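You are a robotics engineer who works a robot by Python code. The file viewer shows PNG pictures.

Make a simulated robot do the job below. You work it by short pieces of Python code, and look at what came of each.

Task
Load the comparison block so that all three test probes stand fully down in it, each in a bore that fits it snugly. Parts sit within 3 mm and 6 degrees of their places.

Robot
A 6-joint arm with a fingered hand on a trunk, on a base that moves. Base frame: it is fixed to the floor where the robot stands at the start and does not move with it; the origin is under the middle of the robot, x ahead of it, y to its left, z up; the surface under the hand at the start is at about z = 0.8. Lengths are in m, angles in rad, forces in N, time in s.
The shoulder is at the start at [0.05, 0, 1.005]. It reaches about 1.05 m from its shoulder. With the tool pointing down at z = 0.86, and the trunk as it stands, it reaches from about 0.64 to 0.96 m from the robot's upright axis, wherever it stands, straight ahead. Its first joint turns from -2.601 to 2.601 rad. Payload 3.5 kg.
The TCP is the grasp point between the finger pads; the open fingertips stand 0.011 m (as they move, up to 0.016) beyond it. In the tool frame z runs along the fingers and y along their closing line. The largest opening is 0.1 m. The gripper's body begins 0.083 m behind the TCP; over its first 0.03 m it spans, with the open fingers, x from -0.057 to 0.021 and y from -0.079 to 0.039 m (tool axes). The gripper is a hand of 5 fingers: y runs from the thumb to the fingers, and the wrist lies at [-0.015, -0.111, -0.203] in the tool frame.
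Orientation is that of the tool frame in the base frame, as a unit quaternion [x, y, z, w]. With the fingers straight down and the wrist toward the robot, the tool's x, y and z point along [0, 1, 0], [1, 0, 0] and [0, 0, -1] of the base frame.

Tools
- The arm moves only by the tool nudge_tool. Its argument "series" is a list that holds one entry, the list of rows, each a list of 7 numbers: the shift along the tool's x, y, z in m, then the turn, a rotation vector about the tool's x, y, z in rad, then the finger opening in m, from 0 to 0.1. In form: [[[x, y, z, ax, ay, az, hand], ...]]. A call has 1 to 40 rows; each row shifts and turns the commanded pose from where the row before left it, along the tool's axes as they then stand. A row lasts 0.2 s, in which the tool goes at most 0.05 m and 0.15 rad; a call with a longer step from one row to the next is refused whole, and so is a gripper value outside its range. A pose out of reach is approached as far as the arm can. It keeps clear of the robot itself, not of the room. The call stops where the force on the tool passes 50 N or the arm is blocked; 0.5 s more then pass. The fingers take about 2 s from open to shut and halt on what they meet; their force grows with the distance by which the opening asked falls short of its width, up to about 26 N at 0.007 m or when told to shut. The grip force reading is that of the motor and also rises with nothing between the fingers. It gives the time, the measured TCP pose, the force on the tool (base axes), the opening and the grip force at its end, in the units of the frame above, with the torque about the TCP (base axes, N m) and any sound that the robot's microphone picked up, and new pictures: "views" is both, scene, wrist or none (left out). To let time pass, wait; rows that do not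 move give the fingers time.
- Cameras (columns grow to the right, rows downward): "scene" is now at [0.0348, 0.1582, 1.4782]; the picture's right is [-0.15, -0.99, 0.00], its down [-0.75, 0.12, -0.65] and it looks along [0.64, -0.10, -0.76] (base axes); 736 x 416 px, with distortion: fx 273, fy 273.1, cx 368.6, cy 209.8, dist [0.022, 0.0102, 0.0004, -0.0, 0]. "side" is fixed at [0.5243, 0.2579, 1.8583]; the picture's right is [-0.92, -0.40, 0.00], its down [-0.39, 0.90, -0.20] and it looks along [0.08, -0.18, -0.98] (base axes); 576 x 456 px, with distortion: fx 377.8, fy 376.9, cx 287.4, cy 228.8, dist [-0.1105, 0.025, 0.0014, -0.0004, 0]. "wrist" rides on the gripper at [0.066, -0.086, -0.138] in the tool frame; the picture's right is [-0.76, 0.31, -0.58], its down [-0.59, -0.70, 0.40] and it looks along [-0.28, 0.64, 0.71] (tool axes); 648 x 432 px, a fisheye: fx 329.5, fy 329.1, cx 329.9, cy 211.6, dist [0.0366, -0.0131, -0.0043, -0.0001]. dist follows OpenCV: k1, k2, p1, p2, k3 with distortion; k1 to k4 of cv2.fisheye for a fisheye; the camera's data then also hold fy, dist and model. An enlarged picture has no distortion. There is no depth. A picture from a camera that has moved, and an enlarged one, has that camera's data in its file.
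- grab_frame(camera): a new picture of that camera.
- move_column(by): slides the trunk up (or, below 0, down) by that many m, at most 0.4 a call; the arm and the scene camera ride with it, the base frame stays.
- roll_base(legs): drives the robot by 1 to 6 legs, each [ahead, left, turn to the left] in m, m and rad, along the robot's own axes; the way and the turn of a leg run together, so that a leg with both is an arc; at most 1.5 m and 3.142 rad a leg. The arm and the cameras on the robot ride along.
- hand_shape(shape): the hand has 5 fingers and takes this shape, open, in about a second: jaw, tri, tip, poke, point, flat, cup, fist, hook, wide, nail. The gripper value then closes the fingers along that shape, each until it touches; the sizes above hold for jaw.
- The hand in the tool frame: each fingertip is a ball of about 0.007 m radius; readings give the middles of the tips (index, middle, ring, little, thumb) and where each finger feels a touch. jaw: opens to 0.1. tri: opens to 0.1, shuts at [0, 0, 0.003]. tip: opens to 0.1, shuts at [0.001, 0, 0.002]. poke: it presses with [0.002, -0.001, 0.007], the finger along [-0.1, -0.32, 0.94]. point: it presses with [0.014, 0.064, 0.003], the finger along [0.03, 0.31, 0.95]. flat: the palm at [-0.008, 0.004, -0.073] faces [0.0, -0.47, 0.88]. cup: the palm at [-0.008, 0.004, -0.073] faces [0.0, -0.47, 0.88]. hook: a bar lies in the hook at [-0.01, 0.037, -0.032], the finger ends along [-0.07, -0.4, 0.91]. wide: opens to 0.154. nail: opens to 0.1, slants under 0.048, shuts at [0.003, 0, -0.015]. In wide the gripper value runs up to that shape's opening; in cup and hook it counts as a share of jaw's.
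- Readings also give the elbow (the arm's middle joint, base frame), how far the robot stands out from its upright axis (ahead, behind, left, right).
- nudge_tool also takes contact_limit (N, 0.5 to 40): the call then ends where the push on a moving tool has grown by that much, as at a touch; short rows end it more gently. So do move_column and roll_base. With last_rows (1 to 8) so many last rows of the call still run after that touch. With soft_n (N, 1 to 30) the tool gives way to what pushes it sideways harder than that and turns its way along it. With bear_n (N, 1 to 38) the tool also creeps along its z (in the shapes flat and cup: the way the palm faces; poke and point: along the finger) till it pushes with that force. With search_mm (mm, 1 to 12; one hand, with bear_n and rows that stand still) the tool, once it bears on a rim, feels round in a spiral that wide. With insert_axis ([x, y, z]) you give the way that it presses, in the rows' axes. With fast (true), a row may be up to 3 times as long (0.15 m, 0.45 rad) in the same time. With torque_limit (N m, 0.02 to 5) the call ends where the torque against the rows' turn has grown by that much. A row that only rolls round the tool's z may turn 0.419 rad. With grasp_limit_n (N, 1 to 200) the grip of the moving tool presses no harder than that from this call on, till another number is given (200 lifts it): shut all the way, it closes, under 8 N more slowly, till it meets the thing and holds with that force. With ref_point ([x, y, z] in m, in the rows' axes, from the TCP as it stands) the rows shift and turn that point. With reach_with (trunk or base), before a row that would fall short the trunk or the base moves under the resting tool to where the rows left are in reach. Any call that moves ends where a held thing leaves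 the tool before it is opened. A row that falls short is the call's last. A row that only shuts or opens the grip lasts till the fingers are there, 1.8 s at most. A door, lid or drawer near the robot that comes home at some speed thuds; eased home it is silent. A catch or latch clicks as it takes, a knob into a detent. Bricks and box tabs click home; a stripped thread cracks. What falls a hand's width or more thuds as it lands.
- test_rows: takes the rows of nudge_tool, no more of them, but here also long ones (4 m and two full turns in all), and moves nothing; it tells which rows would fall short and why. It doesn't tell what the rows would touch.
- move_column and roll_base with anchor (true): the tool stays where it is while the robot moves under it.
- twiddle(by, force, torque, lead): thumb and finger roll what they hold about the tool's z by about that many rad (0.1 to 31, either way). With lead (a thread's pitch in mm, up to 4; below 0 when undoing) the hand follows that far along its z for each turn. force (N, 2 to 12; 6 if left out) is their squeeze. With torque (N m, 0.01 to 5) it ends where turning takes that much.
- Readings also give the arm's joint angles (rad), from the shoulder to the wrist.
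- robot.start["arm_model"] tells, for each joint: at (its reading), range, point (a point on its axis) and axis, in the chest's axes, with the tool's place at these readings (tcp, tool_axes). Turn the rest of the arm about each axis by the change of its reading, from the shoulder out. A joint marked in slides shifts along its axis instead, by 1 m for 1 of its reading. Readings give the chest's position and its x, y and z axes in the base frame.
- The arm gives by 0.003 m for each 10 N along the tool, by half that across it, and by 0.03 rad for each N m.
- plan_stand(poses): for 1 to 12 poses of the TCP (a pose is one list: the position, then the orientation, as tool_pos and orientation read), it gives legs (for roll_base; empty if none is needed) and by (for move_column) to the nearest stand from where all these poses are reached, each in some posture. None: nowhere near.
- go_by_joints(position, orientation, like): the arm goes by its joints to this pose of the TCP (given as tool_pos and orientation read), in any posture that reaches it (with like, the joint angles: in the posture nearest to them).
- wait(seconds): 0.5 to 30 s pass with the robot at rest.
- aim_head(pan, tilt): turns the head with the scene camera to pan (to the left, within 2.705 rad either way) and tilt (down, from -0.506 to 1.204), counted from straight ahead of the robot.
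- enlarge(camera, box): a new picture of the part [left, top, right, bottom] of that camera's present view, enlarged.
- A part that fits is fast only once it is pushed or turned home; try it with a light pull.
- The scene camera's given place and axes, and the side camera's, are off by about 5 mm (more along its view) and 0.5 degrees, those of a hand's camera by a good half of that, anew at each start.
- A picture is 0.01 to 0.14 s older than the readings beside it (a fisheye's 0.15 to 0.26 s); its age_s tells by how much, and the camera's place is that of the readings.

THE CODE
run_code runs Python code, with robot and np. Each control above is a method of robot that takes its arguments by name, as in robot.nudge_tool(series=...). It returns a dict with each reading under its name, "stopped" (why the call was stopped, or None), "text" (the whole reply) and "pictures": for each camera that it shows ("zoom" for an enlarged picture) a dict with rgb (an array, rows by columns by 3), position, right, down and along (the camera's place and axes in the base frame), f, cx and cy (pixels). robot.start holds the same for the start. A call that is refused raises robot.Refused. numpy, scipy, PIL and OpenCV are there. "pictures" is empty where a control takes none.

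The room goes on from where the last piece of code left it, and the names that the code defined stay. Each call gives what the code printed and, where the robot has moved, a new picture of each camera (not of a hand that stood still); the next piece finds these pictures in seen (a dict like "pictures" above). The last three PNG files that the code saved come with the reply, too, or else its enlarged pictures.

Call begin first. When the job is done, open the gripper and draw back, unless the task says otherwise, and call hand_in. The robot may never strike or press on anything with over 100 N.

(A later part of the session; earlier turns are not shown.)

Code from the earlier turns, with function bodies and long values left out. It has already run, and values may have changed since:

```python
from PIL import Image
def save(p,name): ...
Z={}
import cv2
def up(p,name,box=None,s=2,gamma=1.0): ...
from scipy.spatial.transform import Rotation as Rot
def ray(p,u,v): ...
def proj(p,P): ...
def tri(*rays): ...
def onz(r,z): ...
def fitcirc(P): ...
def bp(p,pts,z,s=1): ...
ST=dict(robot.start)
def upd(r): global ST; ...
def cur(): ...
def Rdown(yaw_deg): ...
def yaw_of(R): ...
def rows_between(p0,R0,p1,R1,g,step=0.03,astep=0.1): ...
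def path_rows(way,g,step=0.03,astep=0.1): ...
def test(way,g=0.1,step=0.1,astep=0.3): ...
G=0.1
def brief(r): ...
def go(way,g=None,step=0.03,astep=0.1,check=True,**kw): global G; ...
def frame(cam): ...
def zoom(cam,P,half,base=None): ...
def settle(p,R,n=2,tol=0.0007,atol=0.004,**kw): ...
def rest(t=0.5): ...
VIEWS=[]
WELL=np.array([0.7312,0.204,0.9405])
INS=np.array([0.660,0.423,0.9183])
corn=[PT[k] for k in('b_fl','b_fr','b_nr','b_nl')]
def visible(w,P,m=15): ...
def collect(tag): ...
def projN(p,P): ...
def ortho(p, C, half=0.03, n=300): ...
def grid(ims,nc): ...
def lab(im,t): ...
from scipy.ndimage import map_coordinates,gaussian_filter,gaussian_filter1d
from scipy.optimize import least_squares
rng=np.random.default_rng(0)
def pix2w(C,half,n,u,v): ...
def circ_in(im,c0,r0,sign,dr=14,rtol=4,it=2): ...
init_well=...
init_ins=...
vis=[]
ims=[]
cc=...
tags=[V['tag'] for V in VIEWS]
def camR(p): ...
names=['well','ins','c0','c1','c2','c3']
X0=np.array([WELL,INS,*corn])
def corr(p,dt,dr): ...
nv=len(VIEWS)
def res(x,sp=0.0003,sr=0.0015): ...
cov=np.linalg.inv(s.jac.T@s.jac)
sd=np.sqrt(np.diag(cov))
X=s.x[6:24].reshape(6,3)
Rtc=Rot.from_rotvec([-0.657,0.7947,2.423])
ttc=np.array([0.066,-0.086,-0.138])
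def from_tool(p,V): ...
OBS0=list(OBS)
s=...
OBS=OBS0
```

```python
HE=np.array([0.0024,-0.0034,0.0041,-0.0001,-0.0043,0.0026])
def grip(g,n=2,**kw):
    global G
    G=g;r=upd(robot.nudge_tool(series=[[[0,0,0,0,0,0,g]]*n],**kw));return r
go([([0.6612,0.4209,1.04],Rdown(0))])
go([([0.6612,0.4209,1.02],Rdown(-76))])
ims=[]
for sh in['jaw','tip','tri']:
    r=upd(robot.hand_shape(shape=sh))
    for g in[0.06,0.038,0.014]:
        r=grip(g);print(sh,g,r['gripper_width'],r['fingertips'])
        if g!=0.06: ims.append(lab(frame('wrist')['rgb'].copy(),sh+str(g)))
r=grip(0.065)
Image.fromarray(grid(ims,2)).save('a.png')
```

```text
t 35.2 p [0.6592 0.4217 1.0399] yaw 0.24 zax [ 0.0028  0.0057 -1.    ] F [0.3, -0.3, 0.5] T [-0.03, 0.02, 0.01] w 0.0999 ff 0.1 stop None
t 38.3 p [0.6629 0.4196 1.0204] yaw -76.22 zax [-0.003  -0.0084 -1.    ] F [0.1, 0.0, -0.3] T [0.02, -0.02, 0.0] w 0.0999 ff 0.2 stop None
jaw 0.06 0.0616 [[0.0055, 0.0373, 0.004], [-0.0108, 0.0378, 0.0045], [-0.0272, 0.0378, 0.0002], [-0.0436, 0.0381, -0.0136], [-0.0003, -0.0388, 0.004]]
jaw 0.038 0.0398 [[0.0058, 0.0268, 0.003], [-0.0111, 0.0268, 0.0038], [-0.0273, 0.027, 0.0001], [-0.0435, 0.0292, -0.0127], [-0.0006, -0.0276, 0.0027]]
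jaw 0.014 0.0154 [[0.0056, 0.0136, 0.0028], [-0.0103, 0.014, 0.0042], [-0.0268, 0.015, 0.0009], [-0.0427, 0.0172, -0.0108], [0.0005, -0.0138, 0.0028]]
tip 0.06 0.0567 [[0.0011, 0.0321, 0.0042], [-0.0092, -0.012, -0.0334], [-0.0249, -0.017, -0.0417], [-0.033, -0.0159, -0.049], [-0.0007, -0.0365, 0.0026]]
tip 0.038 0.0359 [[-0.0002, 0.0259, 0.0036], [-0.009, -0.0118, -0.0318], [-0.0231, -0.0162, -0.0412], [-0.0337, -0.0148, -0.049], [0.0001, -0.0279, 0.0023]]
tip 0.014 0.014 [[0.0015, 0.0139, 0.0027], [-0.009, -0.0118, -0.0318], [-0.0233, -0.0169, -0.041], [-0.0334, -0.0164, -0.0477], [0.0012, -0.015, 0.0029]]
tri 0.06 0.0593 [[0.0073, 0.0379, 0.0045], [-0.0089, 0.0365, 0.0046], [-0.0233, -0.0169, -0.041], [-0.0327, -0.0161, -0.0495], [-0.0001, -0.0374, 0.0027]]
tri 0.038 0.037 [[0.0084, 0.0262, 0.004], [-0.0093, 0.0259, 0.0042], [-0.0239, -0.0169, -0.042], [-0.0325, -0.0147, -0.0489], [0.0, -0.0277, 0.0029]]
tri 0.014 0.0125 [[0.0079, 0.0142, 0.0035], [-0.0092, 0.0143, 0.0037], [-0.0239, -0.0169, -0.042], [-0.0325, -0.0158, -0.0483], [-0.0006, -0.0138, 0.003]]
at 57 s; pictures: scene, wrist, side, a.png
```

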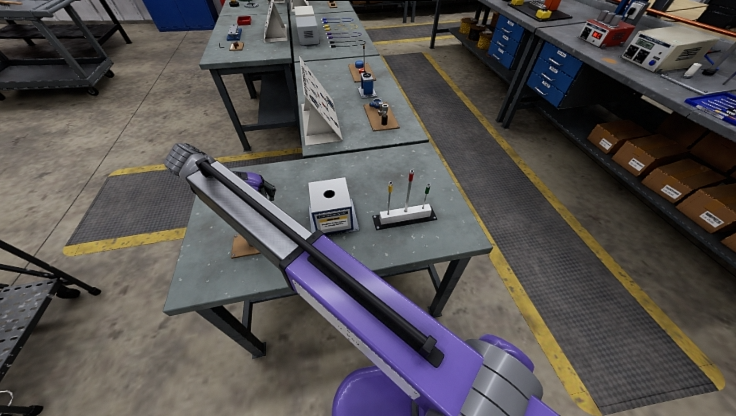

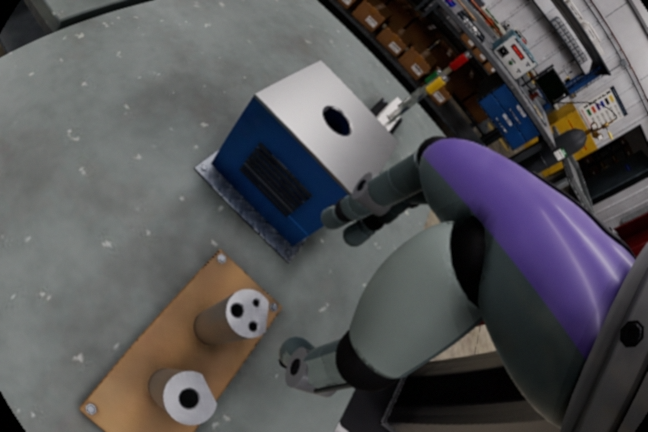

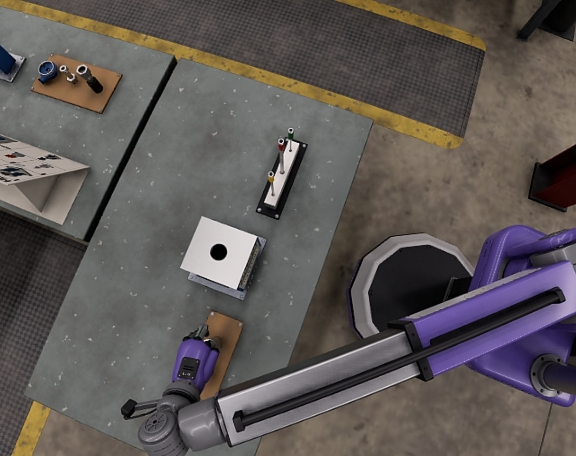

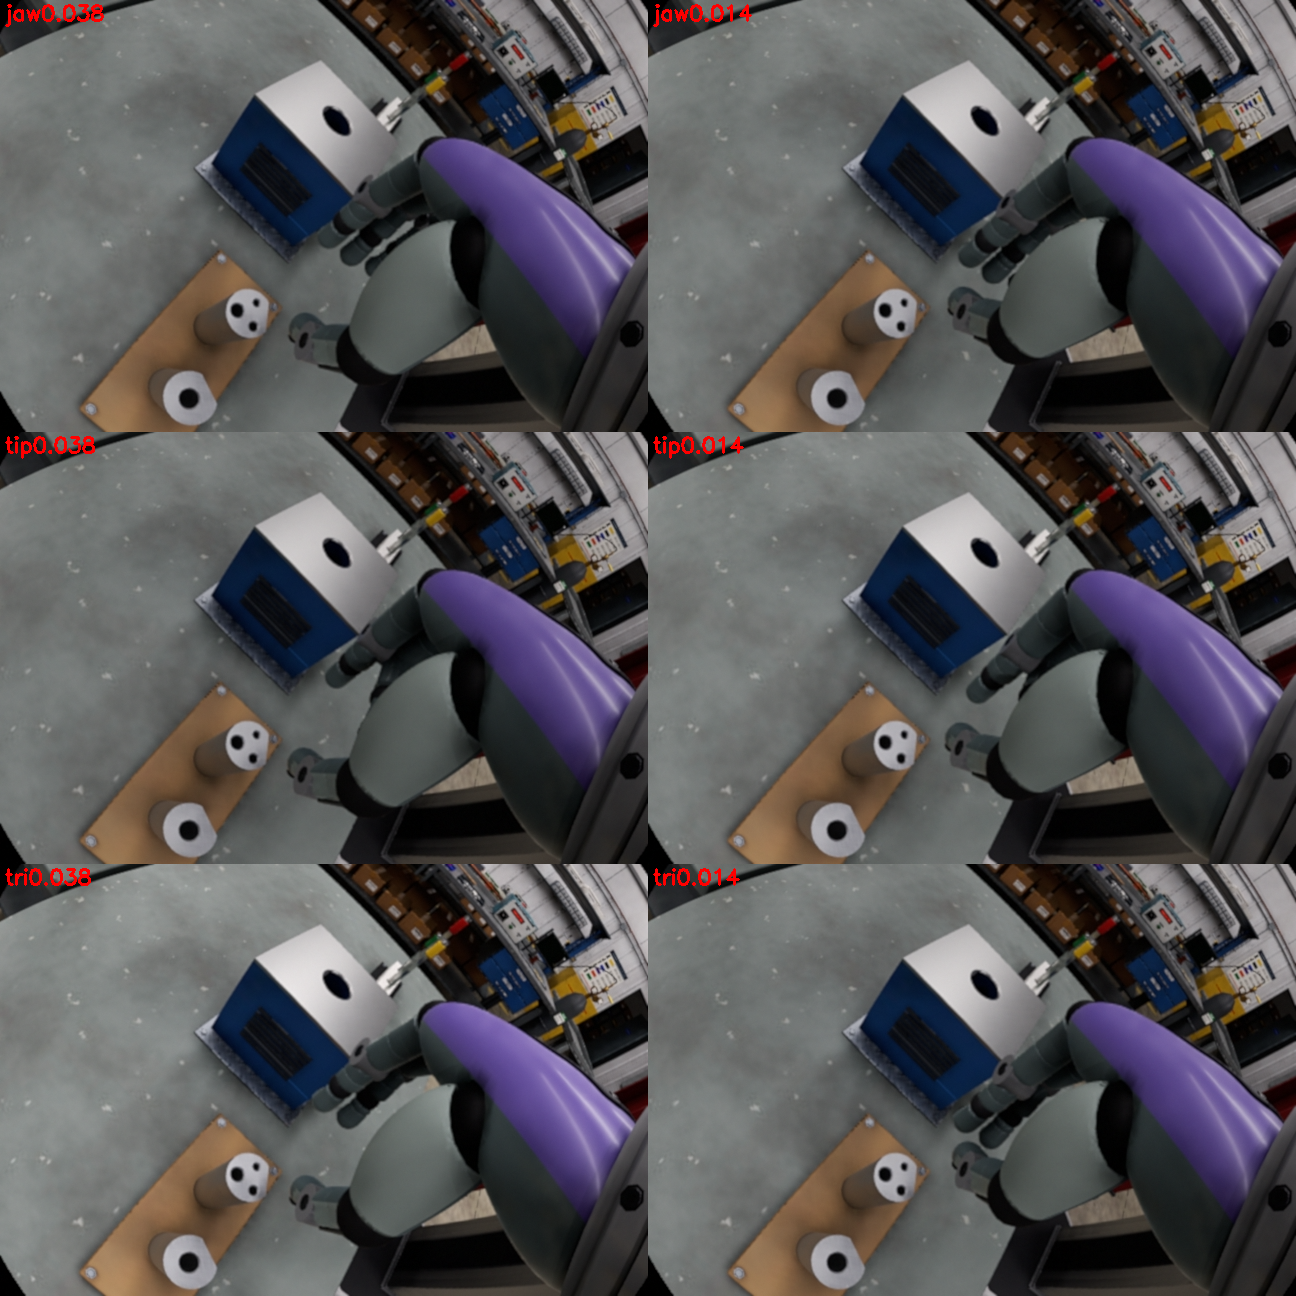

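```python
HT=np.array([0.0019,-0.0036,0.0043,-0.0003,-0.0037,0.0033])
def intool(p):
    q=dict(p);q['position']=ttc+Rtc.apply(HT[:3]);q['right'],q['down'],q['along']=(Rtc*Rot.from_rotvec(HT[3:])).as_matrix().T;return q
def inbase(p,pos=None,R=None):
    if pos is None: pos,R=cur()
    q=intool(p);q['position']=pos+R.apply(q['position'])
    for k in('right','down','along'): q[k]=R.apply(q[k])
    return q
INS=np.array([0.6612,0.4209,0.923]);WELL=np.array([0.7327,0.2027,0.9445])
go([([0.6612,0.4209,0.945],Rdown(-76))],step=0.015);r=rest();brief(r)
w=frame('wrist');z=zoom('wrist',INS,75,w)
zb=inbase(z);im=ortho(zb,INS);c,rad,n=circ_in(im,(150,150),95,-1,dr=14,rtol=5);print(pix2w(INS,0.03,300,*c),rad*.2,n)
zt=intool(z);o=z['rgb'].copy()
for f in r['fingertips']:
    u,v=proj(zt,f);rr=0.007*zt['f']/((np.array(f)-zt['position'])@zt['along']);cv2.circle(o,(int(u),int(v)),int(rr),(255,0,0),1,cv2.LINE_AA)
Image.fromarray(im).save('a.png');up({'rgb':o},'b.png',s=1.5,gamma=0.7);print(r['fingertips'])
```

```text
t 58.6 p [0.6604 0.4206 0.944 ] yaw -75.99 zax [-0.0035 -0.0045 -1.    ] F [0.4, 0.0, 0.9] T [-0.04, 0.01, -0.02] w 0.0669 ff 0.1 stop None
t 59.1 p [0.6604 0.4206 0.944 ] yaw -75.99 zax [-0.0037 -0.0025 -1.    ] F [0.4, 0.3, -0.8] T [0.02, 0.01, 0.02] w 0.0669 ff 0.2 stop None
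[0.6613 0.4208 0.923 ] 18.69876502432124 77
[[0.0087, 0.0395, 0.0037], [-0.0077, 0.0387, 0.003], [-0.0236, -0.0157, -0.0415], [-0.0325, -0.0158, -0.0483], [0.0001, -0.0405, 0.003]]
at 59 s; pictures: scene, wrist, side, a.png, b.png
```

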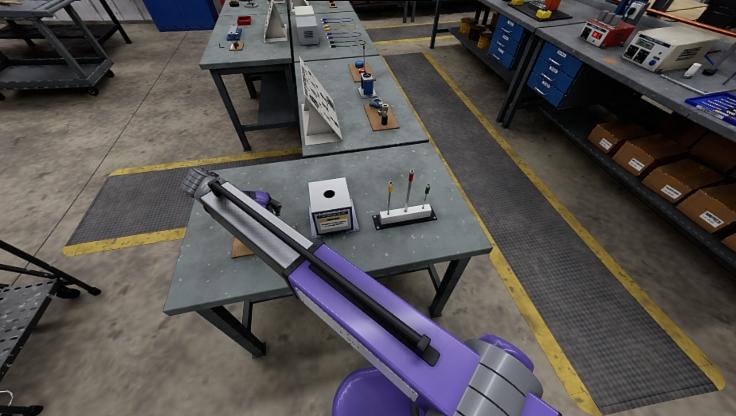

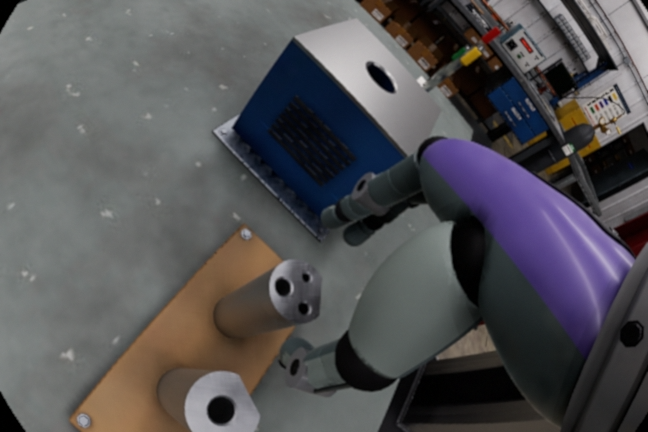

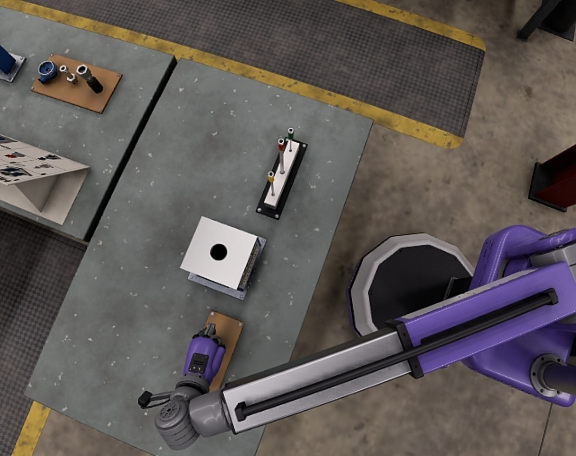

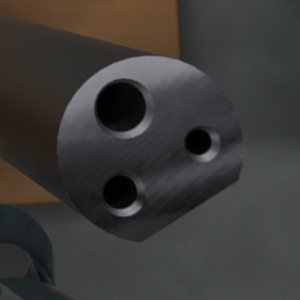

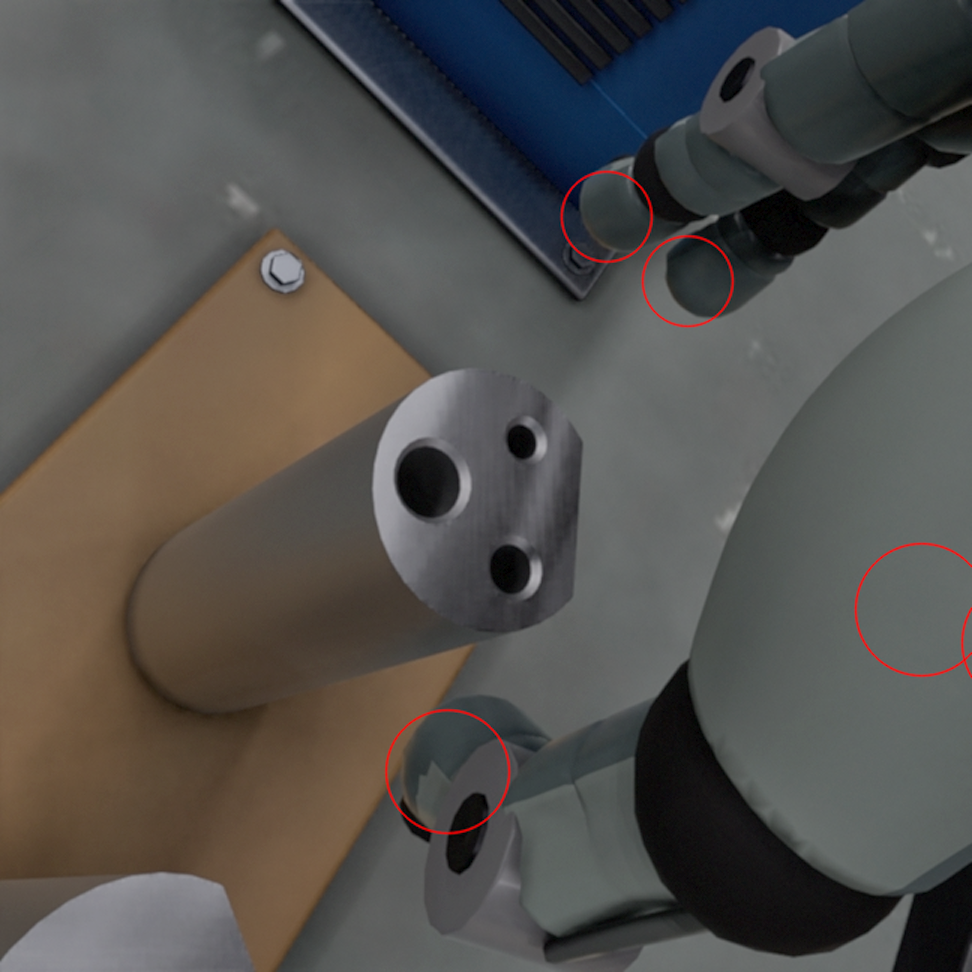

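```python
DZ=0.0035
def intool(p):
    q=dict(p);q['position']=ttc+Rtc.apply(HT[:3])+[0,0,DZ];q['right'],q['down'],q['along']=(Rtc*Rot.from_rotvec(HT[3:])).as_matrix().T;return q
INS=np.array([0.6613,0.4208,0.9195]);WELL=np.array([0.7327,0.2027,0.941])
r=grip(0.056)
go([([0.6611,0.4214,0.9085],Rdown(-76))],step=0.01,contact_limit=6);r=rest();brief(r)
settle(np.array([0.6611,0.4214,0.9085]),Rdown(-76),n=1)
r=grip(0.046);brief(r);print(r['fingertips'])
w=frame('wrist');z=zoom('wrist',INS,75,w);Z['pre']=z;Z['pre_st']=dict(ST)
up(z,'b.png',s=1.5,gamma=0.7)
zb=inbase(z);im=ortho(zb,INS);c,rad,n=circ_in(im,(150,150),95,-1,dr=14,rtol=5);print(pix2w(INS,0.03,300,*c),rad*.2,n);Image.fromarray(im).save('a.png')
```

```text
t 62.5 p [0.6603 0.4226 0.9089] yaw -76.11 zax [ 0.004   0.0005 -1.    ] F [-0.6, 0.2, 0.3] T [0.03, 0.01, 0.0] w 0.0575 ff 0.1 stop None
t 63.0 p [0.6608 0.4224 0.9087] yaw -76.11 zax [ 0.0022 -0.0017 -1.    ] F [-0.3, 0.2, 0.0] T [0.02, 0.04, 0.01] w 0.0575 ff 0.0 stop None
t 63.5 p [0.6611 0.4214 0.9083] yaw -76.11 zax [ 0.0022 -0.0017 -1.    ] F [-0.1, -0.9, 0.9] T [-0.01, 0.01, 0.02] w 0.0575 ff 0.0 stop None
t 65.4 p [0.6611 0.4216 0.9083] yaw -76.11 zax [ 0.0022 -0.0017 -1.    ] F [-0.8, 0.8, 0.2] T [-0.04, 0.02, 0.0] w 0.0395 ff 0.0 stop None
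[[0.0094, 0.0281, 0.004], [-0.0078, 0.0267, 0.0028], [-0.0246, -0.0179, -0.0437], [-0.0335, -0.0153, -0.0497], [0.0008, -0.0247, 0.0016]]
[0.6603 0.4212 0.9195] 18.828879910218227 102
at 65 s; pictures: scene, wrist, side, b.png, a.png
```

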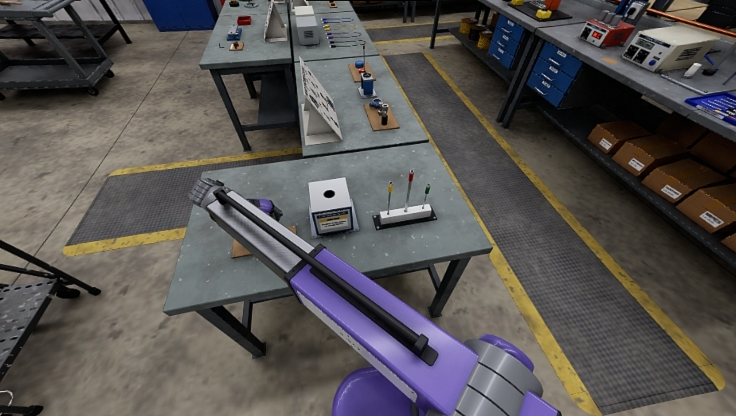

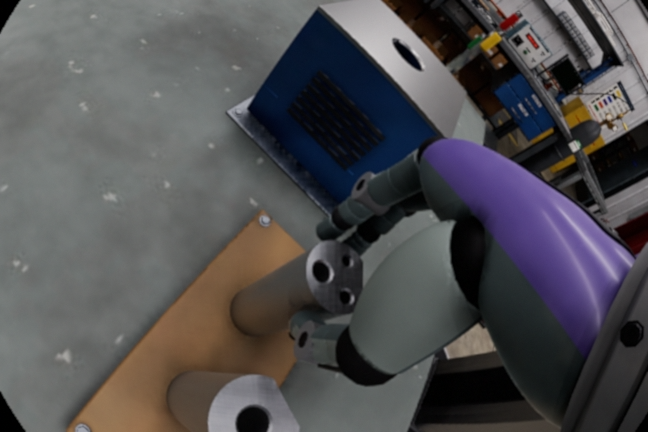

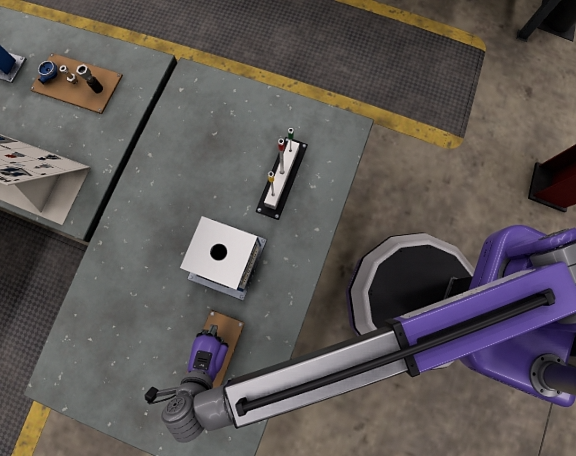

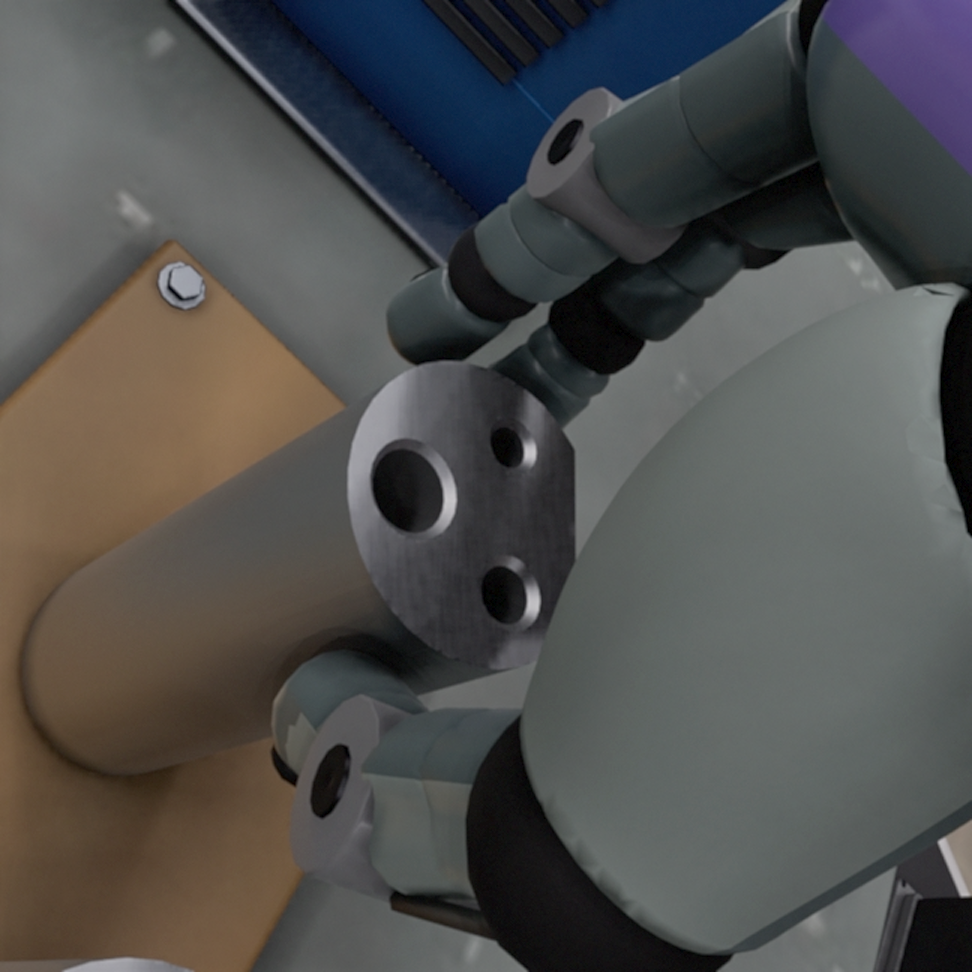

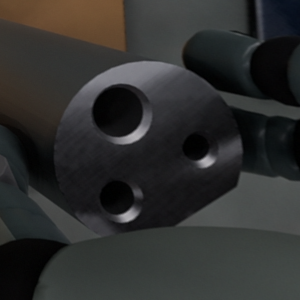

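```python
r=grip(0.0,n=3,grasp_limit_n=26);print(r['text'])
w=frame('wrist');z=zoom('wrist',INS,75,w);Z['held0']=z;Z['held0_st']=dict(ST)
a=Z['pre']['rgb'];b=z['rgb'];print(Z['pre']['cx'],z['cx'],Z['pre']['cy'],z['cy'],Z['pre']['f'],z['f'])
up({'rgb':np.hstack([a,b])},'a.png',s=1.3,gamma=0.7)
```

```text
clock: 67.4
tool_pos: [0.6611, 0.4215, 0.9082]
orientation: [0.993, 0.121, 0.001, 0.0]
ft_force: [0.0, 0.9, 0.4]
mean force: [-0.12, 0.09, -0.05]
torque: [-0.02, 0.02, -0.01]
gripper_width: 0.0255
finger_force: 26.2
shape: tri
fingertips: [[0.0084, 0.0207, 0.0043], [-0.0097, 0.0211, 0.0042], [-0.0224, -0.0204, -0.0516], [-0.0318, -0.0176, -0.0607], [0.0007, -0.0228, 0.0025]]
touch: [[0.008, 0.017, 0.0038], [-0.0077, 0.0168, 0.0043], -, -, [0.0003, -0.0189, 0.0034]]
joint angles: [-0.744, 1.475, 0.0, 0.297, -0.571, -1.778, 2.04]
elbow: [0.5447, 0.4536, 1.1221]
joints allow a turn about the tool's z of: [0.349, -4.014]
trunk travel left (down, up): [-0.68, 0.03]
robot x, y, heading: [-0.0018, -0.0014, -0.002]
stands out: [0.72, 0.31, 0.589, 0.31]
chest position: [0.0019, 0.0034, 1.1874]
chest axes: [[1.0, 0.0, -0.0008], [0.0, 1.0, -0.0019], [0.0008, 0.0019, 1.0]]
head pan, tilt: [-0.154, 0.867]
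294.1 291.0 164.5 164.3 870.1 870.1
at 67 s; pictures: scene, wrist, side, a.png
```

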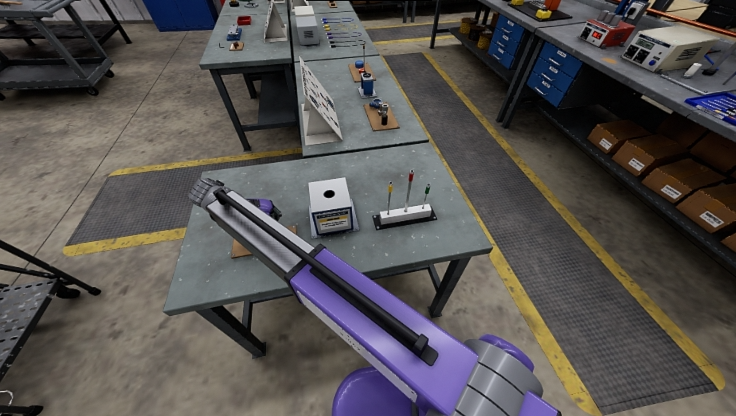

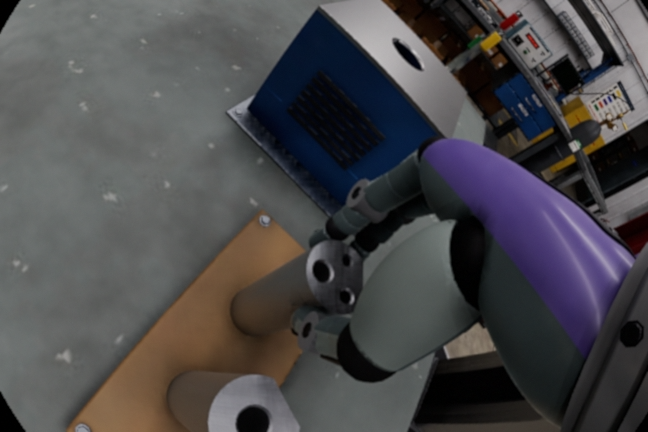

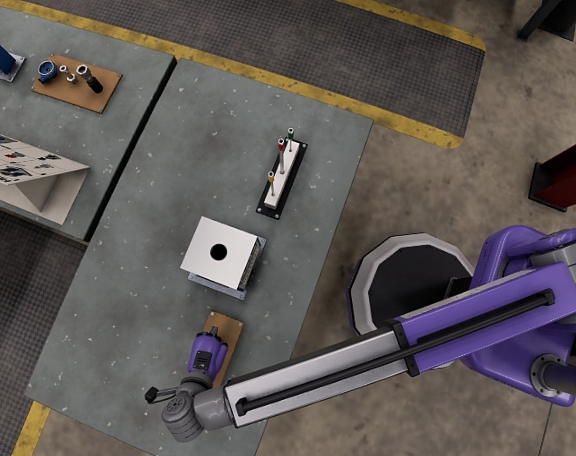

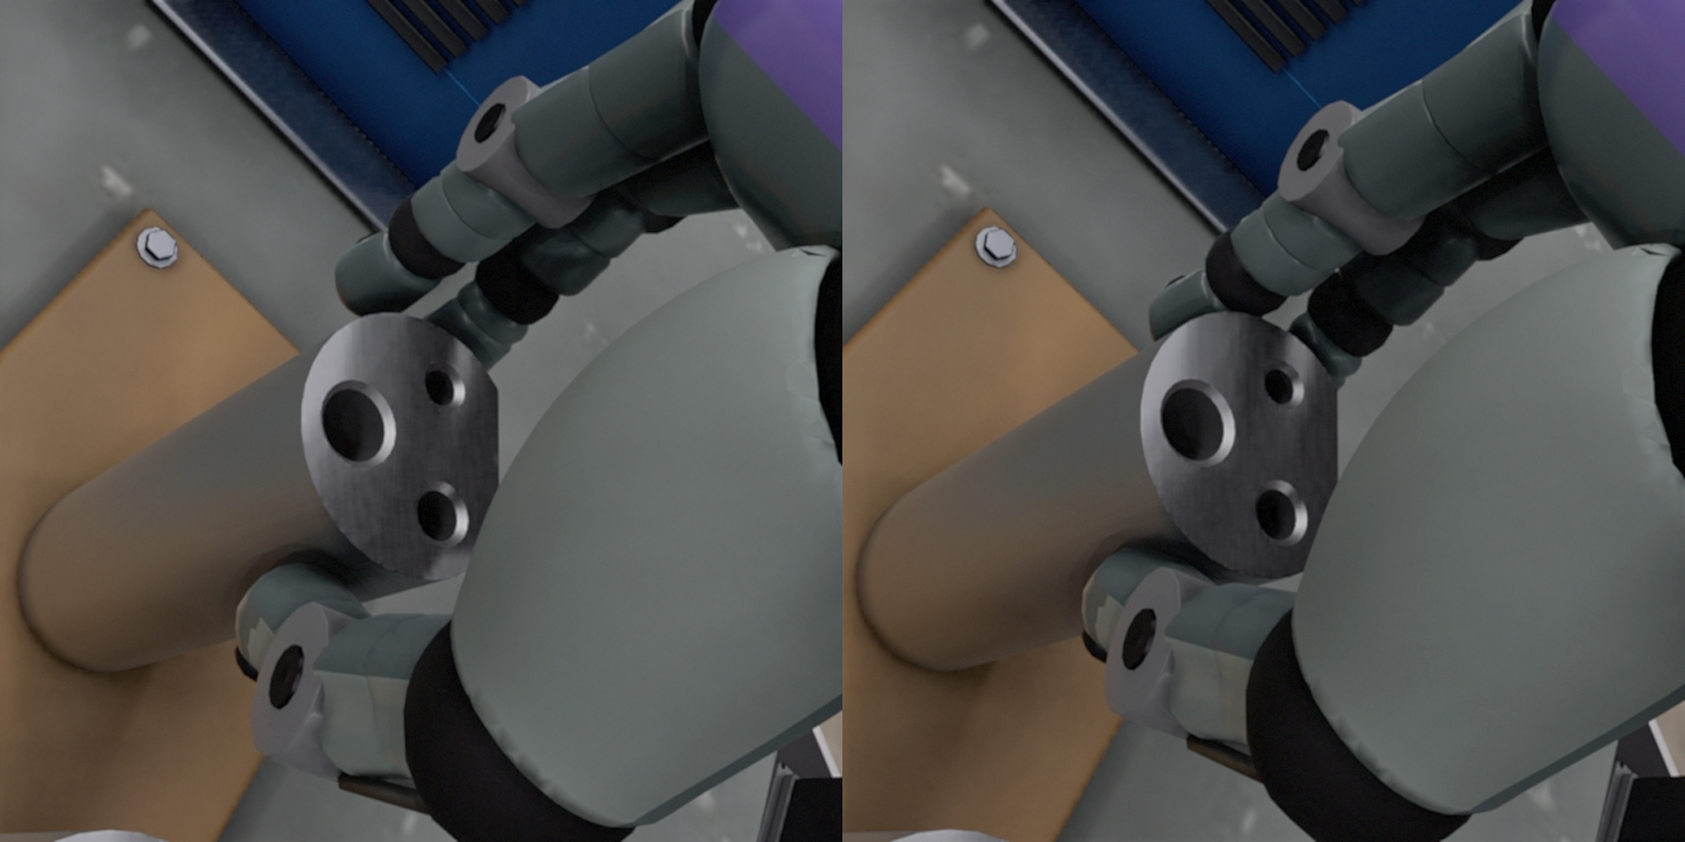

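```python
BOX=[188,208,413,358]
def zbox(box,cam='wrist'): return robot.enlarge(camera=cam,box=box)['pictures']['zoom']
B=[215,215,385,355]
z0=zbox(B)
p,R=cur()
go([(p+[0,0,0.012],R)],step=0.004);r=rest(1.0);print(r['text'].split('joint angles')[0])
z1=zbox(B)
up({'rgb':np.hstack([z0['rgb'],z1['rgb']])},'a.png',s=1.3,gamma=0.7)
```

```text
t 68.7 p [0.6621 0.4213 0.9193] yaw -76.11 zax [ 0.0022 -0.0017 -1.    ] F [0.1, 0.6, -2.5] T [0.0, 0.0, 0.0] w 0.0255 ff 26.0 stop None
clock: 69.7
tool_pos: [0.6621, 0.4214, 0.9193]
orientation: [0.993, 0.121, 0.001, 0.001]
ft_force: [0.2, 0.0, -2.5]
mean force: [-0.01, 0.17, -2.59]
torque: [-0.02, 0.03, 0.02]
gripper_width: 0.0255
finger_force: 26.2
shape: tri
fingertips: [[0.009, 0.02, 0.004], [-0.0097, 0.0211, 0.0042], [-0.0227, -0.0203, -0.0561], [-0.0317, -0.0169, -0.0623], [0.0007, -0.0228, 0.0025]]
touch: [[0.0082, 0.0171, 0.0041], [-0.008, 0.0163, 0.0033], -, -, [-0.0004, -0.0194, 0.0028]]
at 70 s; pictures: scene, wrist, side, a.png
```

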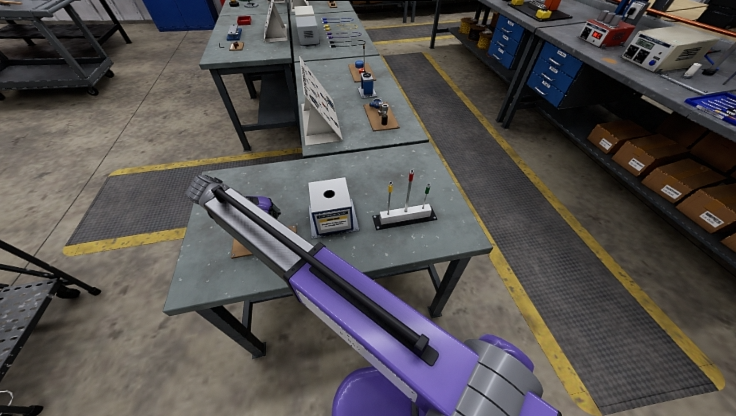

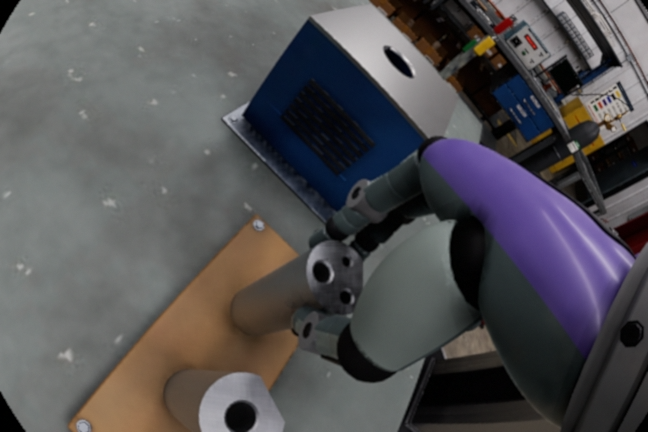

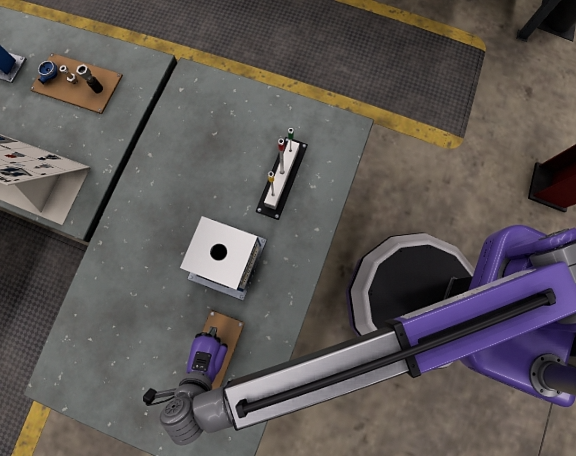

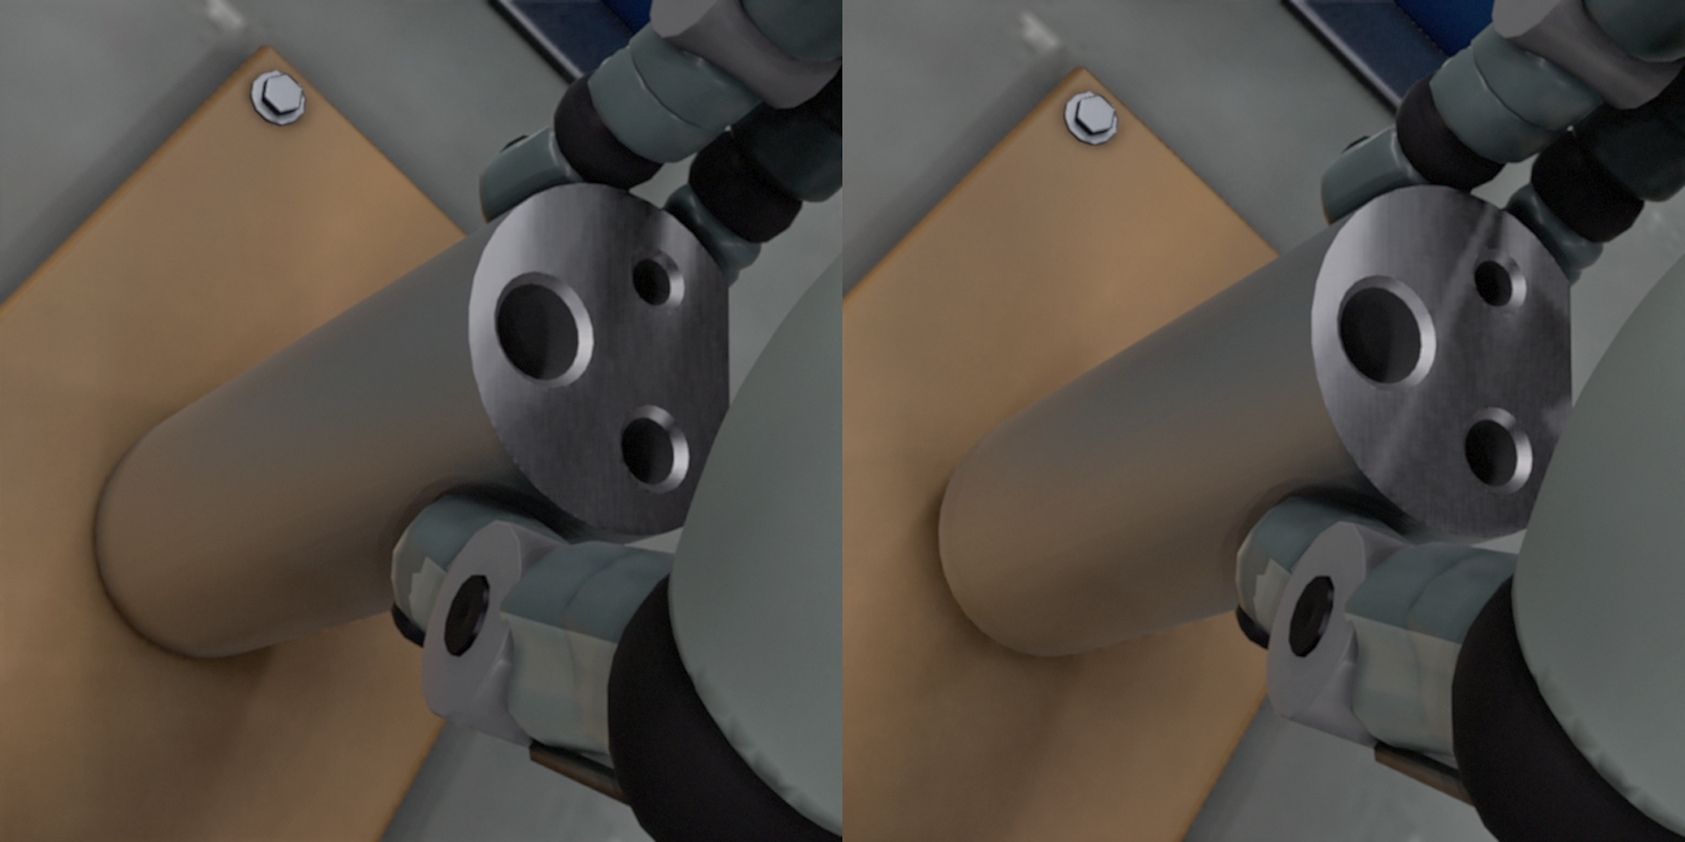

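```python
Z['ref_ins']=z0
go([([0.6611,0.4215,1.08],Rdown(-76))],step=0.015)
go([([0.70,0.32,1.08],Rdown(0))],step=0.015,astep=0.06)
go([([0.7327,0.2027,1.075],Rdown(75.4))],step=0.015,astep=0.06)
r=rest(1.0);print(r['text'])
z1=zbox(B)
up({'rgb':np.hstack([z0['rgb'],z1['rgb']])},'a.png',s=1.3,gamma=0.7)
zs=zoom('scene',[0.7327,0.2027,1.0],40);up(zs,'b.png',s=1.5,gamma=0.7)
```

```text
t 72.3 p [0.6627 0.421  1.081 ] yaw -75.98 zax [-0.0084  0.003  -1.    ] F [0.5, 0.3, -2.6] T [0.0, -0.03, -0.01] w 0.0255 ff 26.2 stop None
t 77.3 p [0.6986 0.3201 1.0816] yaw -0.24 zax [ 0.0099  0.0014 -1.    ] F [0.3, 0.2, -2.5] T [0.02, 0.01, -0.01] w 0.0255 ff 25.9 stop None
t 82.3 p [0.7336 0.2024 1.0744] yaw 75.75 zax [-0.0045 -0.0035 -1.    ] F [0.6, -0.8, -3.0] T [-0.01, 0.01, -0.03] w 0.0256 ff 25.6 stop None
clock: 83.3
tool_pos: [0.7335, 0.2025, 1.0744]
orientation: [0.124, 0.992, -0.002, -0.003]
ft_force: [0.0, -0.4, -2.5]
mean force: [-0.01, -0.1, -2.56]
torque: [0.0, -0.02, 0.0]
gripper_width: 0.0256
finger_force: 26.1
shape: tri
fingertips: [[0.0056, 0.02, 0.0048], [-0.0097, 0.0211, 0.0042], [-0.0231, -0.0187, -0.0555], [-0.0317, -0.0169, -0.0623], [-0.0023, -0.0238, 0.0035]]
touch: [[0.0066, 0.0169, 0.0042], [-0.0095, 0.0166, 0.004], -, -, [-0.0019, -0.0183, 0.003]]
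joint angles: [-0.133, 1.707, 0.0, 0.202, 0.593, -1.459, -1.178]
elbow: [0.6211, 0.078, 1.2674]
trunk travel left (down, up): [-0.68, 0.03]
robot x, y, heading: [-0.0018, -0.0014, -0.002]
stands out: [0.801, 0.31, 0.31, 0.31]
chest position: [0.0018, 0.0016, 1.1865]
chest axes: [[1.0, 0.0, -0.0012], [0.0, 1.0, -0.001], [0.0012, 0.001, 1.0]]
head pan, tilt: [-0.154, 0.867]
at 83 s; pictures: scene, wrist, side, a.png, b.png
```

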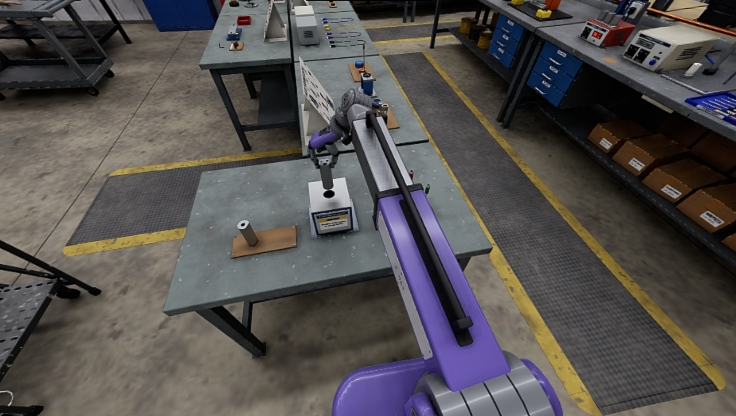

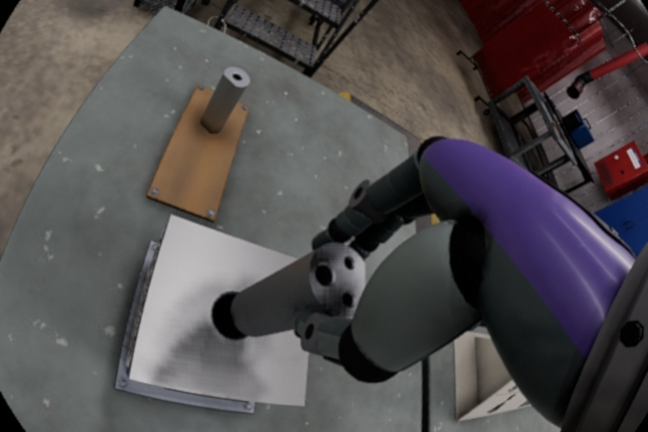

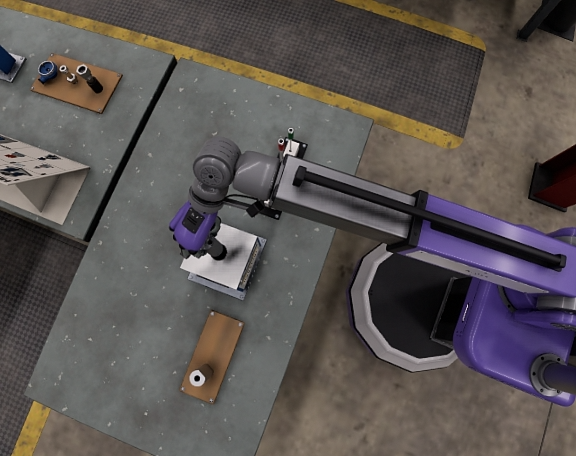

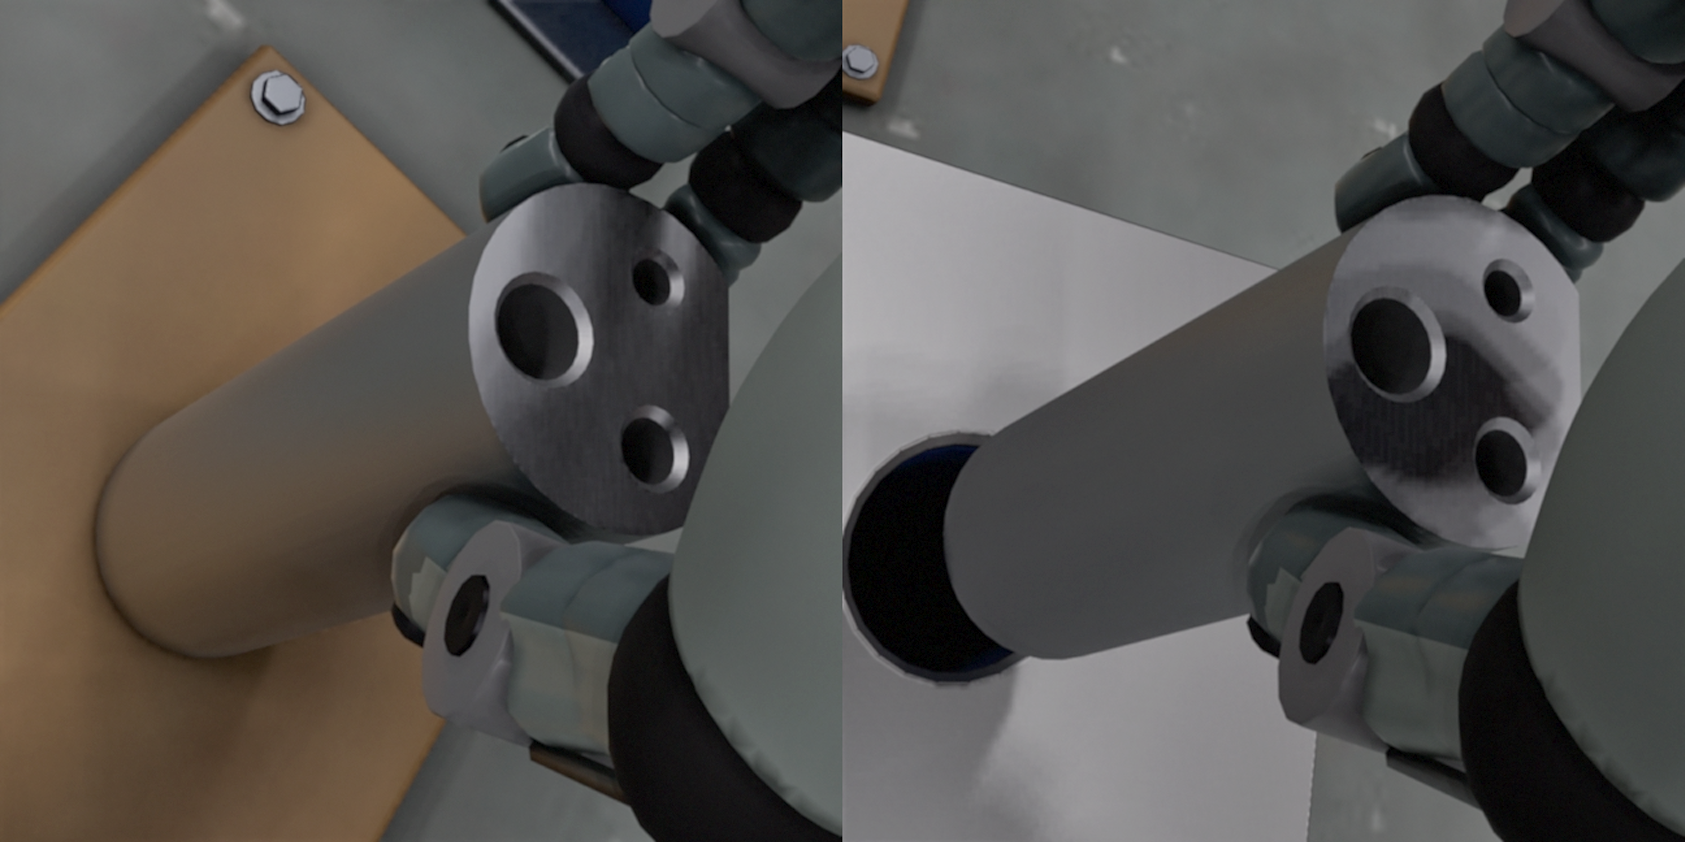

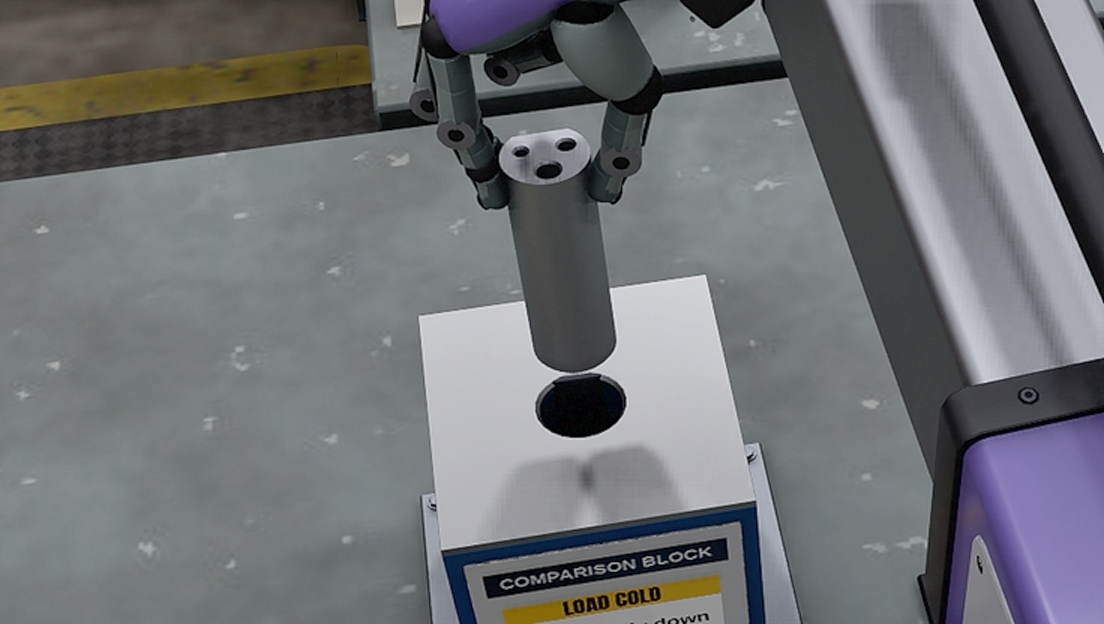

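```python
def edge_pts(im,c,r0,a0=0,a1=360,dr=8,sign=0,n=120,thr=0.3):
    g=[gaussian_filter(im[...,k].astype(float),0.9) for k in range(3)]
    th=np.radians(np.linspace(a0,a1,n,endpoint=False));rr=np.arange(r0-dr,r0+dr,0.25)
    co=[c[1]+np.outer(np.sin(th),rr),c[0]+np.outer(np.cos(th),rr)]
    D=np.stack([np.gradient(map_coordinates(x,co,order=1,mode='nearest'),axis=1) for x in g])
    D=np.linalg.norm(D,axis=0)/1.73 if sign==0 else sign*D.mean(0)
    j=D.argmax(1);ok=(D.max(1)>thr)&(j>0)&(j<len(rr)-1)
    return np.c_[c[0]+np.cos(th)*rr[j],c[1]+np.sin(th)*rr[j]][ok]
def circ_fix(im,c,r0,a0=0,a1=360,dr=10,sign=0,free=False,thr=0.3):
    c=np.array(c,float);r=r0
    for d in(dr,max(3,dr/2),3):
        P=edge_pts(im,c,r,a0,a1,d,sign,thr=thr)
        if free:
            s=least_squares(lambda x:np.linalg.norm(P-x[:2],axis=1)-x[2],[*c,r],loss='cauchy',f_scale=0.7);c=s.x[:2];r=s.x[2]
        else:
            s=least_squares(lambda x:np.linalg.norm(P-x,axis=1)-r,c,loss='cauchy',f_scale=0.7);c=s.x
    return c,r,P[np.abs(s.fun)<1]
def drawc(im,c,r,P=None):
    im=np.ascontiguousarray((255*(im/255.)**0.7).astype(np.uint8));cv2.circle(im,(int(c[0]*16),int(c[1]*16)),int(r*16),(255,0,0),1,cv2.LINE_AA,4)
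    if P is not None:
        for u,v in P: im[int(round(v))%im.shape[0],int(round(u))%im.shape[1]]=(0,255,0)
    return im
st=Z['held0_st'];zb=inbase(z0,np.array(st['tool_pos']),Rot.from_quat(st['orientation']))
im=ortho(zb,INS);c,rr,P=circ_fix(im,(150,150),95,free=True);T0=pix2w(INS,0.03,300,*c);print('ref top',T0,rr*.2,len(P));ims=[drawc(im,c,rr,P)]
for zz in[0.804,0.808,0.812]:
    C=np.array([*T0[:2],zz]);im=ortho(zb,C);c,rr,P=circ_fix(im,(150,150),95,130,290,dr=14);print(zz,pix2w(C,0.03,300,*c)-C,len(P));ims.append(drawc(im,c,rr,P))
B2=[195,215,385,360];z1=zbox(B2);zb=inbase(z1);p,R=cur()
Ct=p+[0,0,0.0113];im=ortho(zb,Ct);c,rr,P=circ_fix(im,(150,140),95,free=True,dr=14);print('top',pix2w(Ct,0.03,300,*c),rr*.2,len(P));ims.append(drawc(im,c,rr,P))
Cb=Ct-[0,0,0.1115];im=ortho(zb,Cb);c,rr,P=circ_fix(im,(150,150),95,-30,140,dr=14);print('bot',pix2w(Cb,0.03,300,*c),rr*.2,len(P));ims.append(drawc(im,c,rr,P))
im=ortho(zb,WELL);c,rr,P=circ_fix(im,(150,150),107,-50,160,dr=8,sign=1,free=True);print('well',pix2w(WELL,0.03,300,*c),rr*.2,len(P));ims.append(drawc(im,c,rr,P))
up({'rgb':grid(ims,4)},'a.png',s=1.4)
```

```text
ref top [0.6603 0.4209 0.9195] 18.807302980281325 82
0.804 [-0.001 -0.002  0.   ] 82
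0.808 [-0.0006 -0.0006  0.    ] 87
0.812 [0.0001 0.0007 0.    ] 80
top [0.736  0.2018 1.0857] 18.740279729093775 77
bot [0.7362 0.2029 0.9742] 19.0 113
well [0.7317 0.2037 0.941 ] 20.89686313199729 117
at 83 s; pictures: a.png
```

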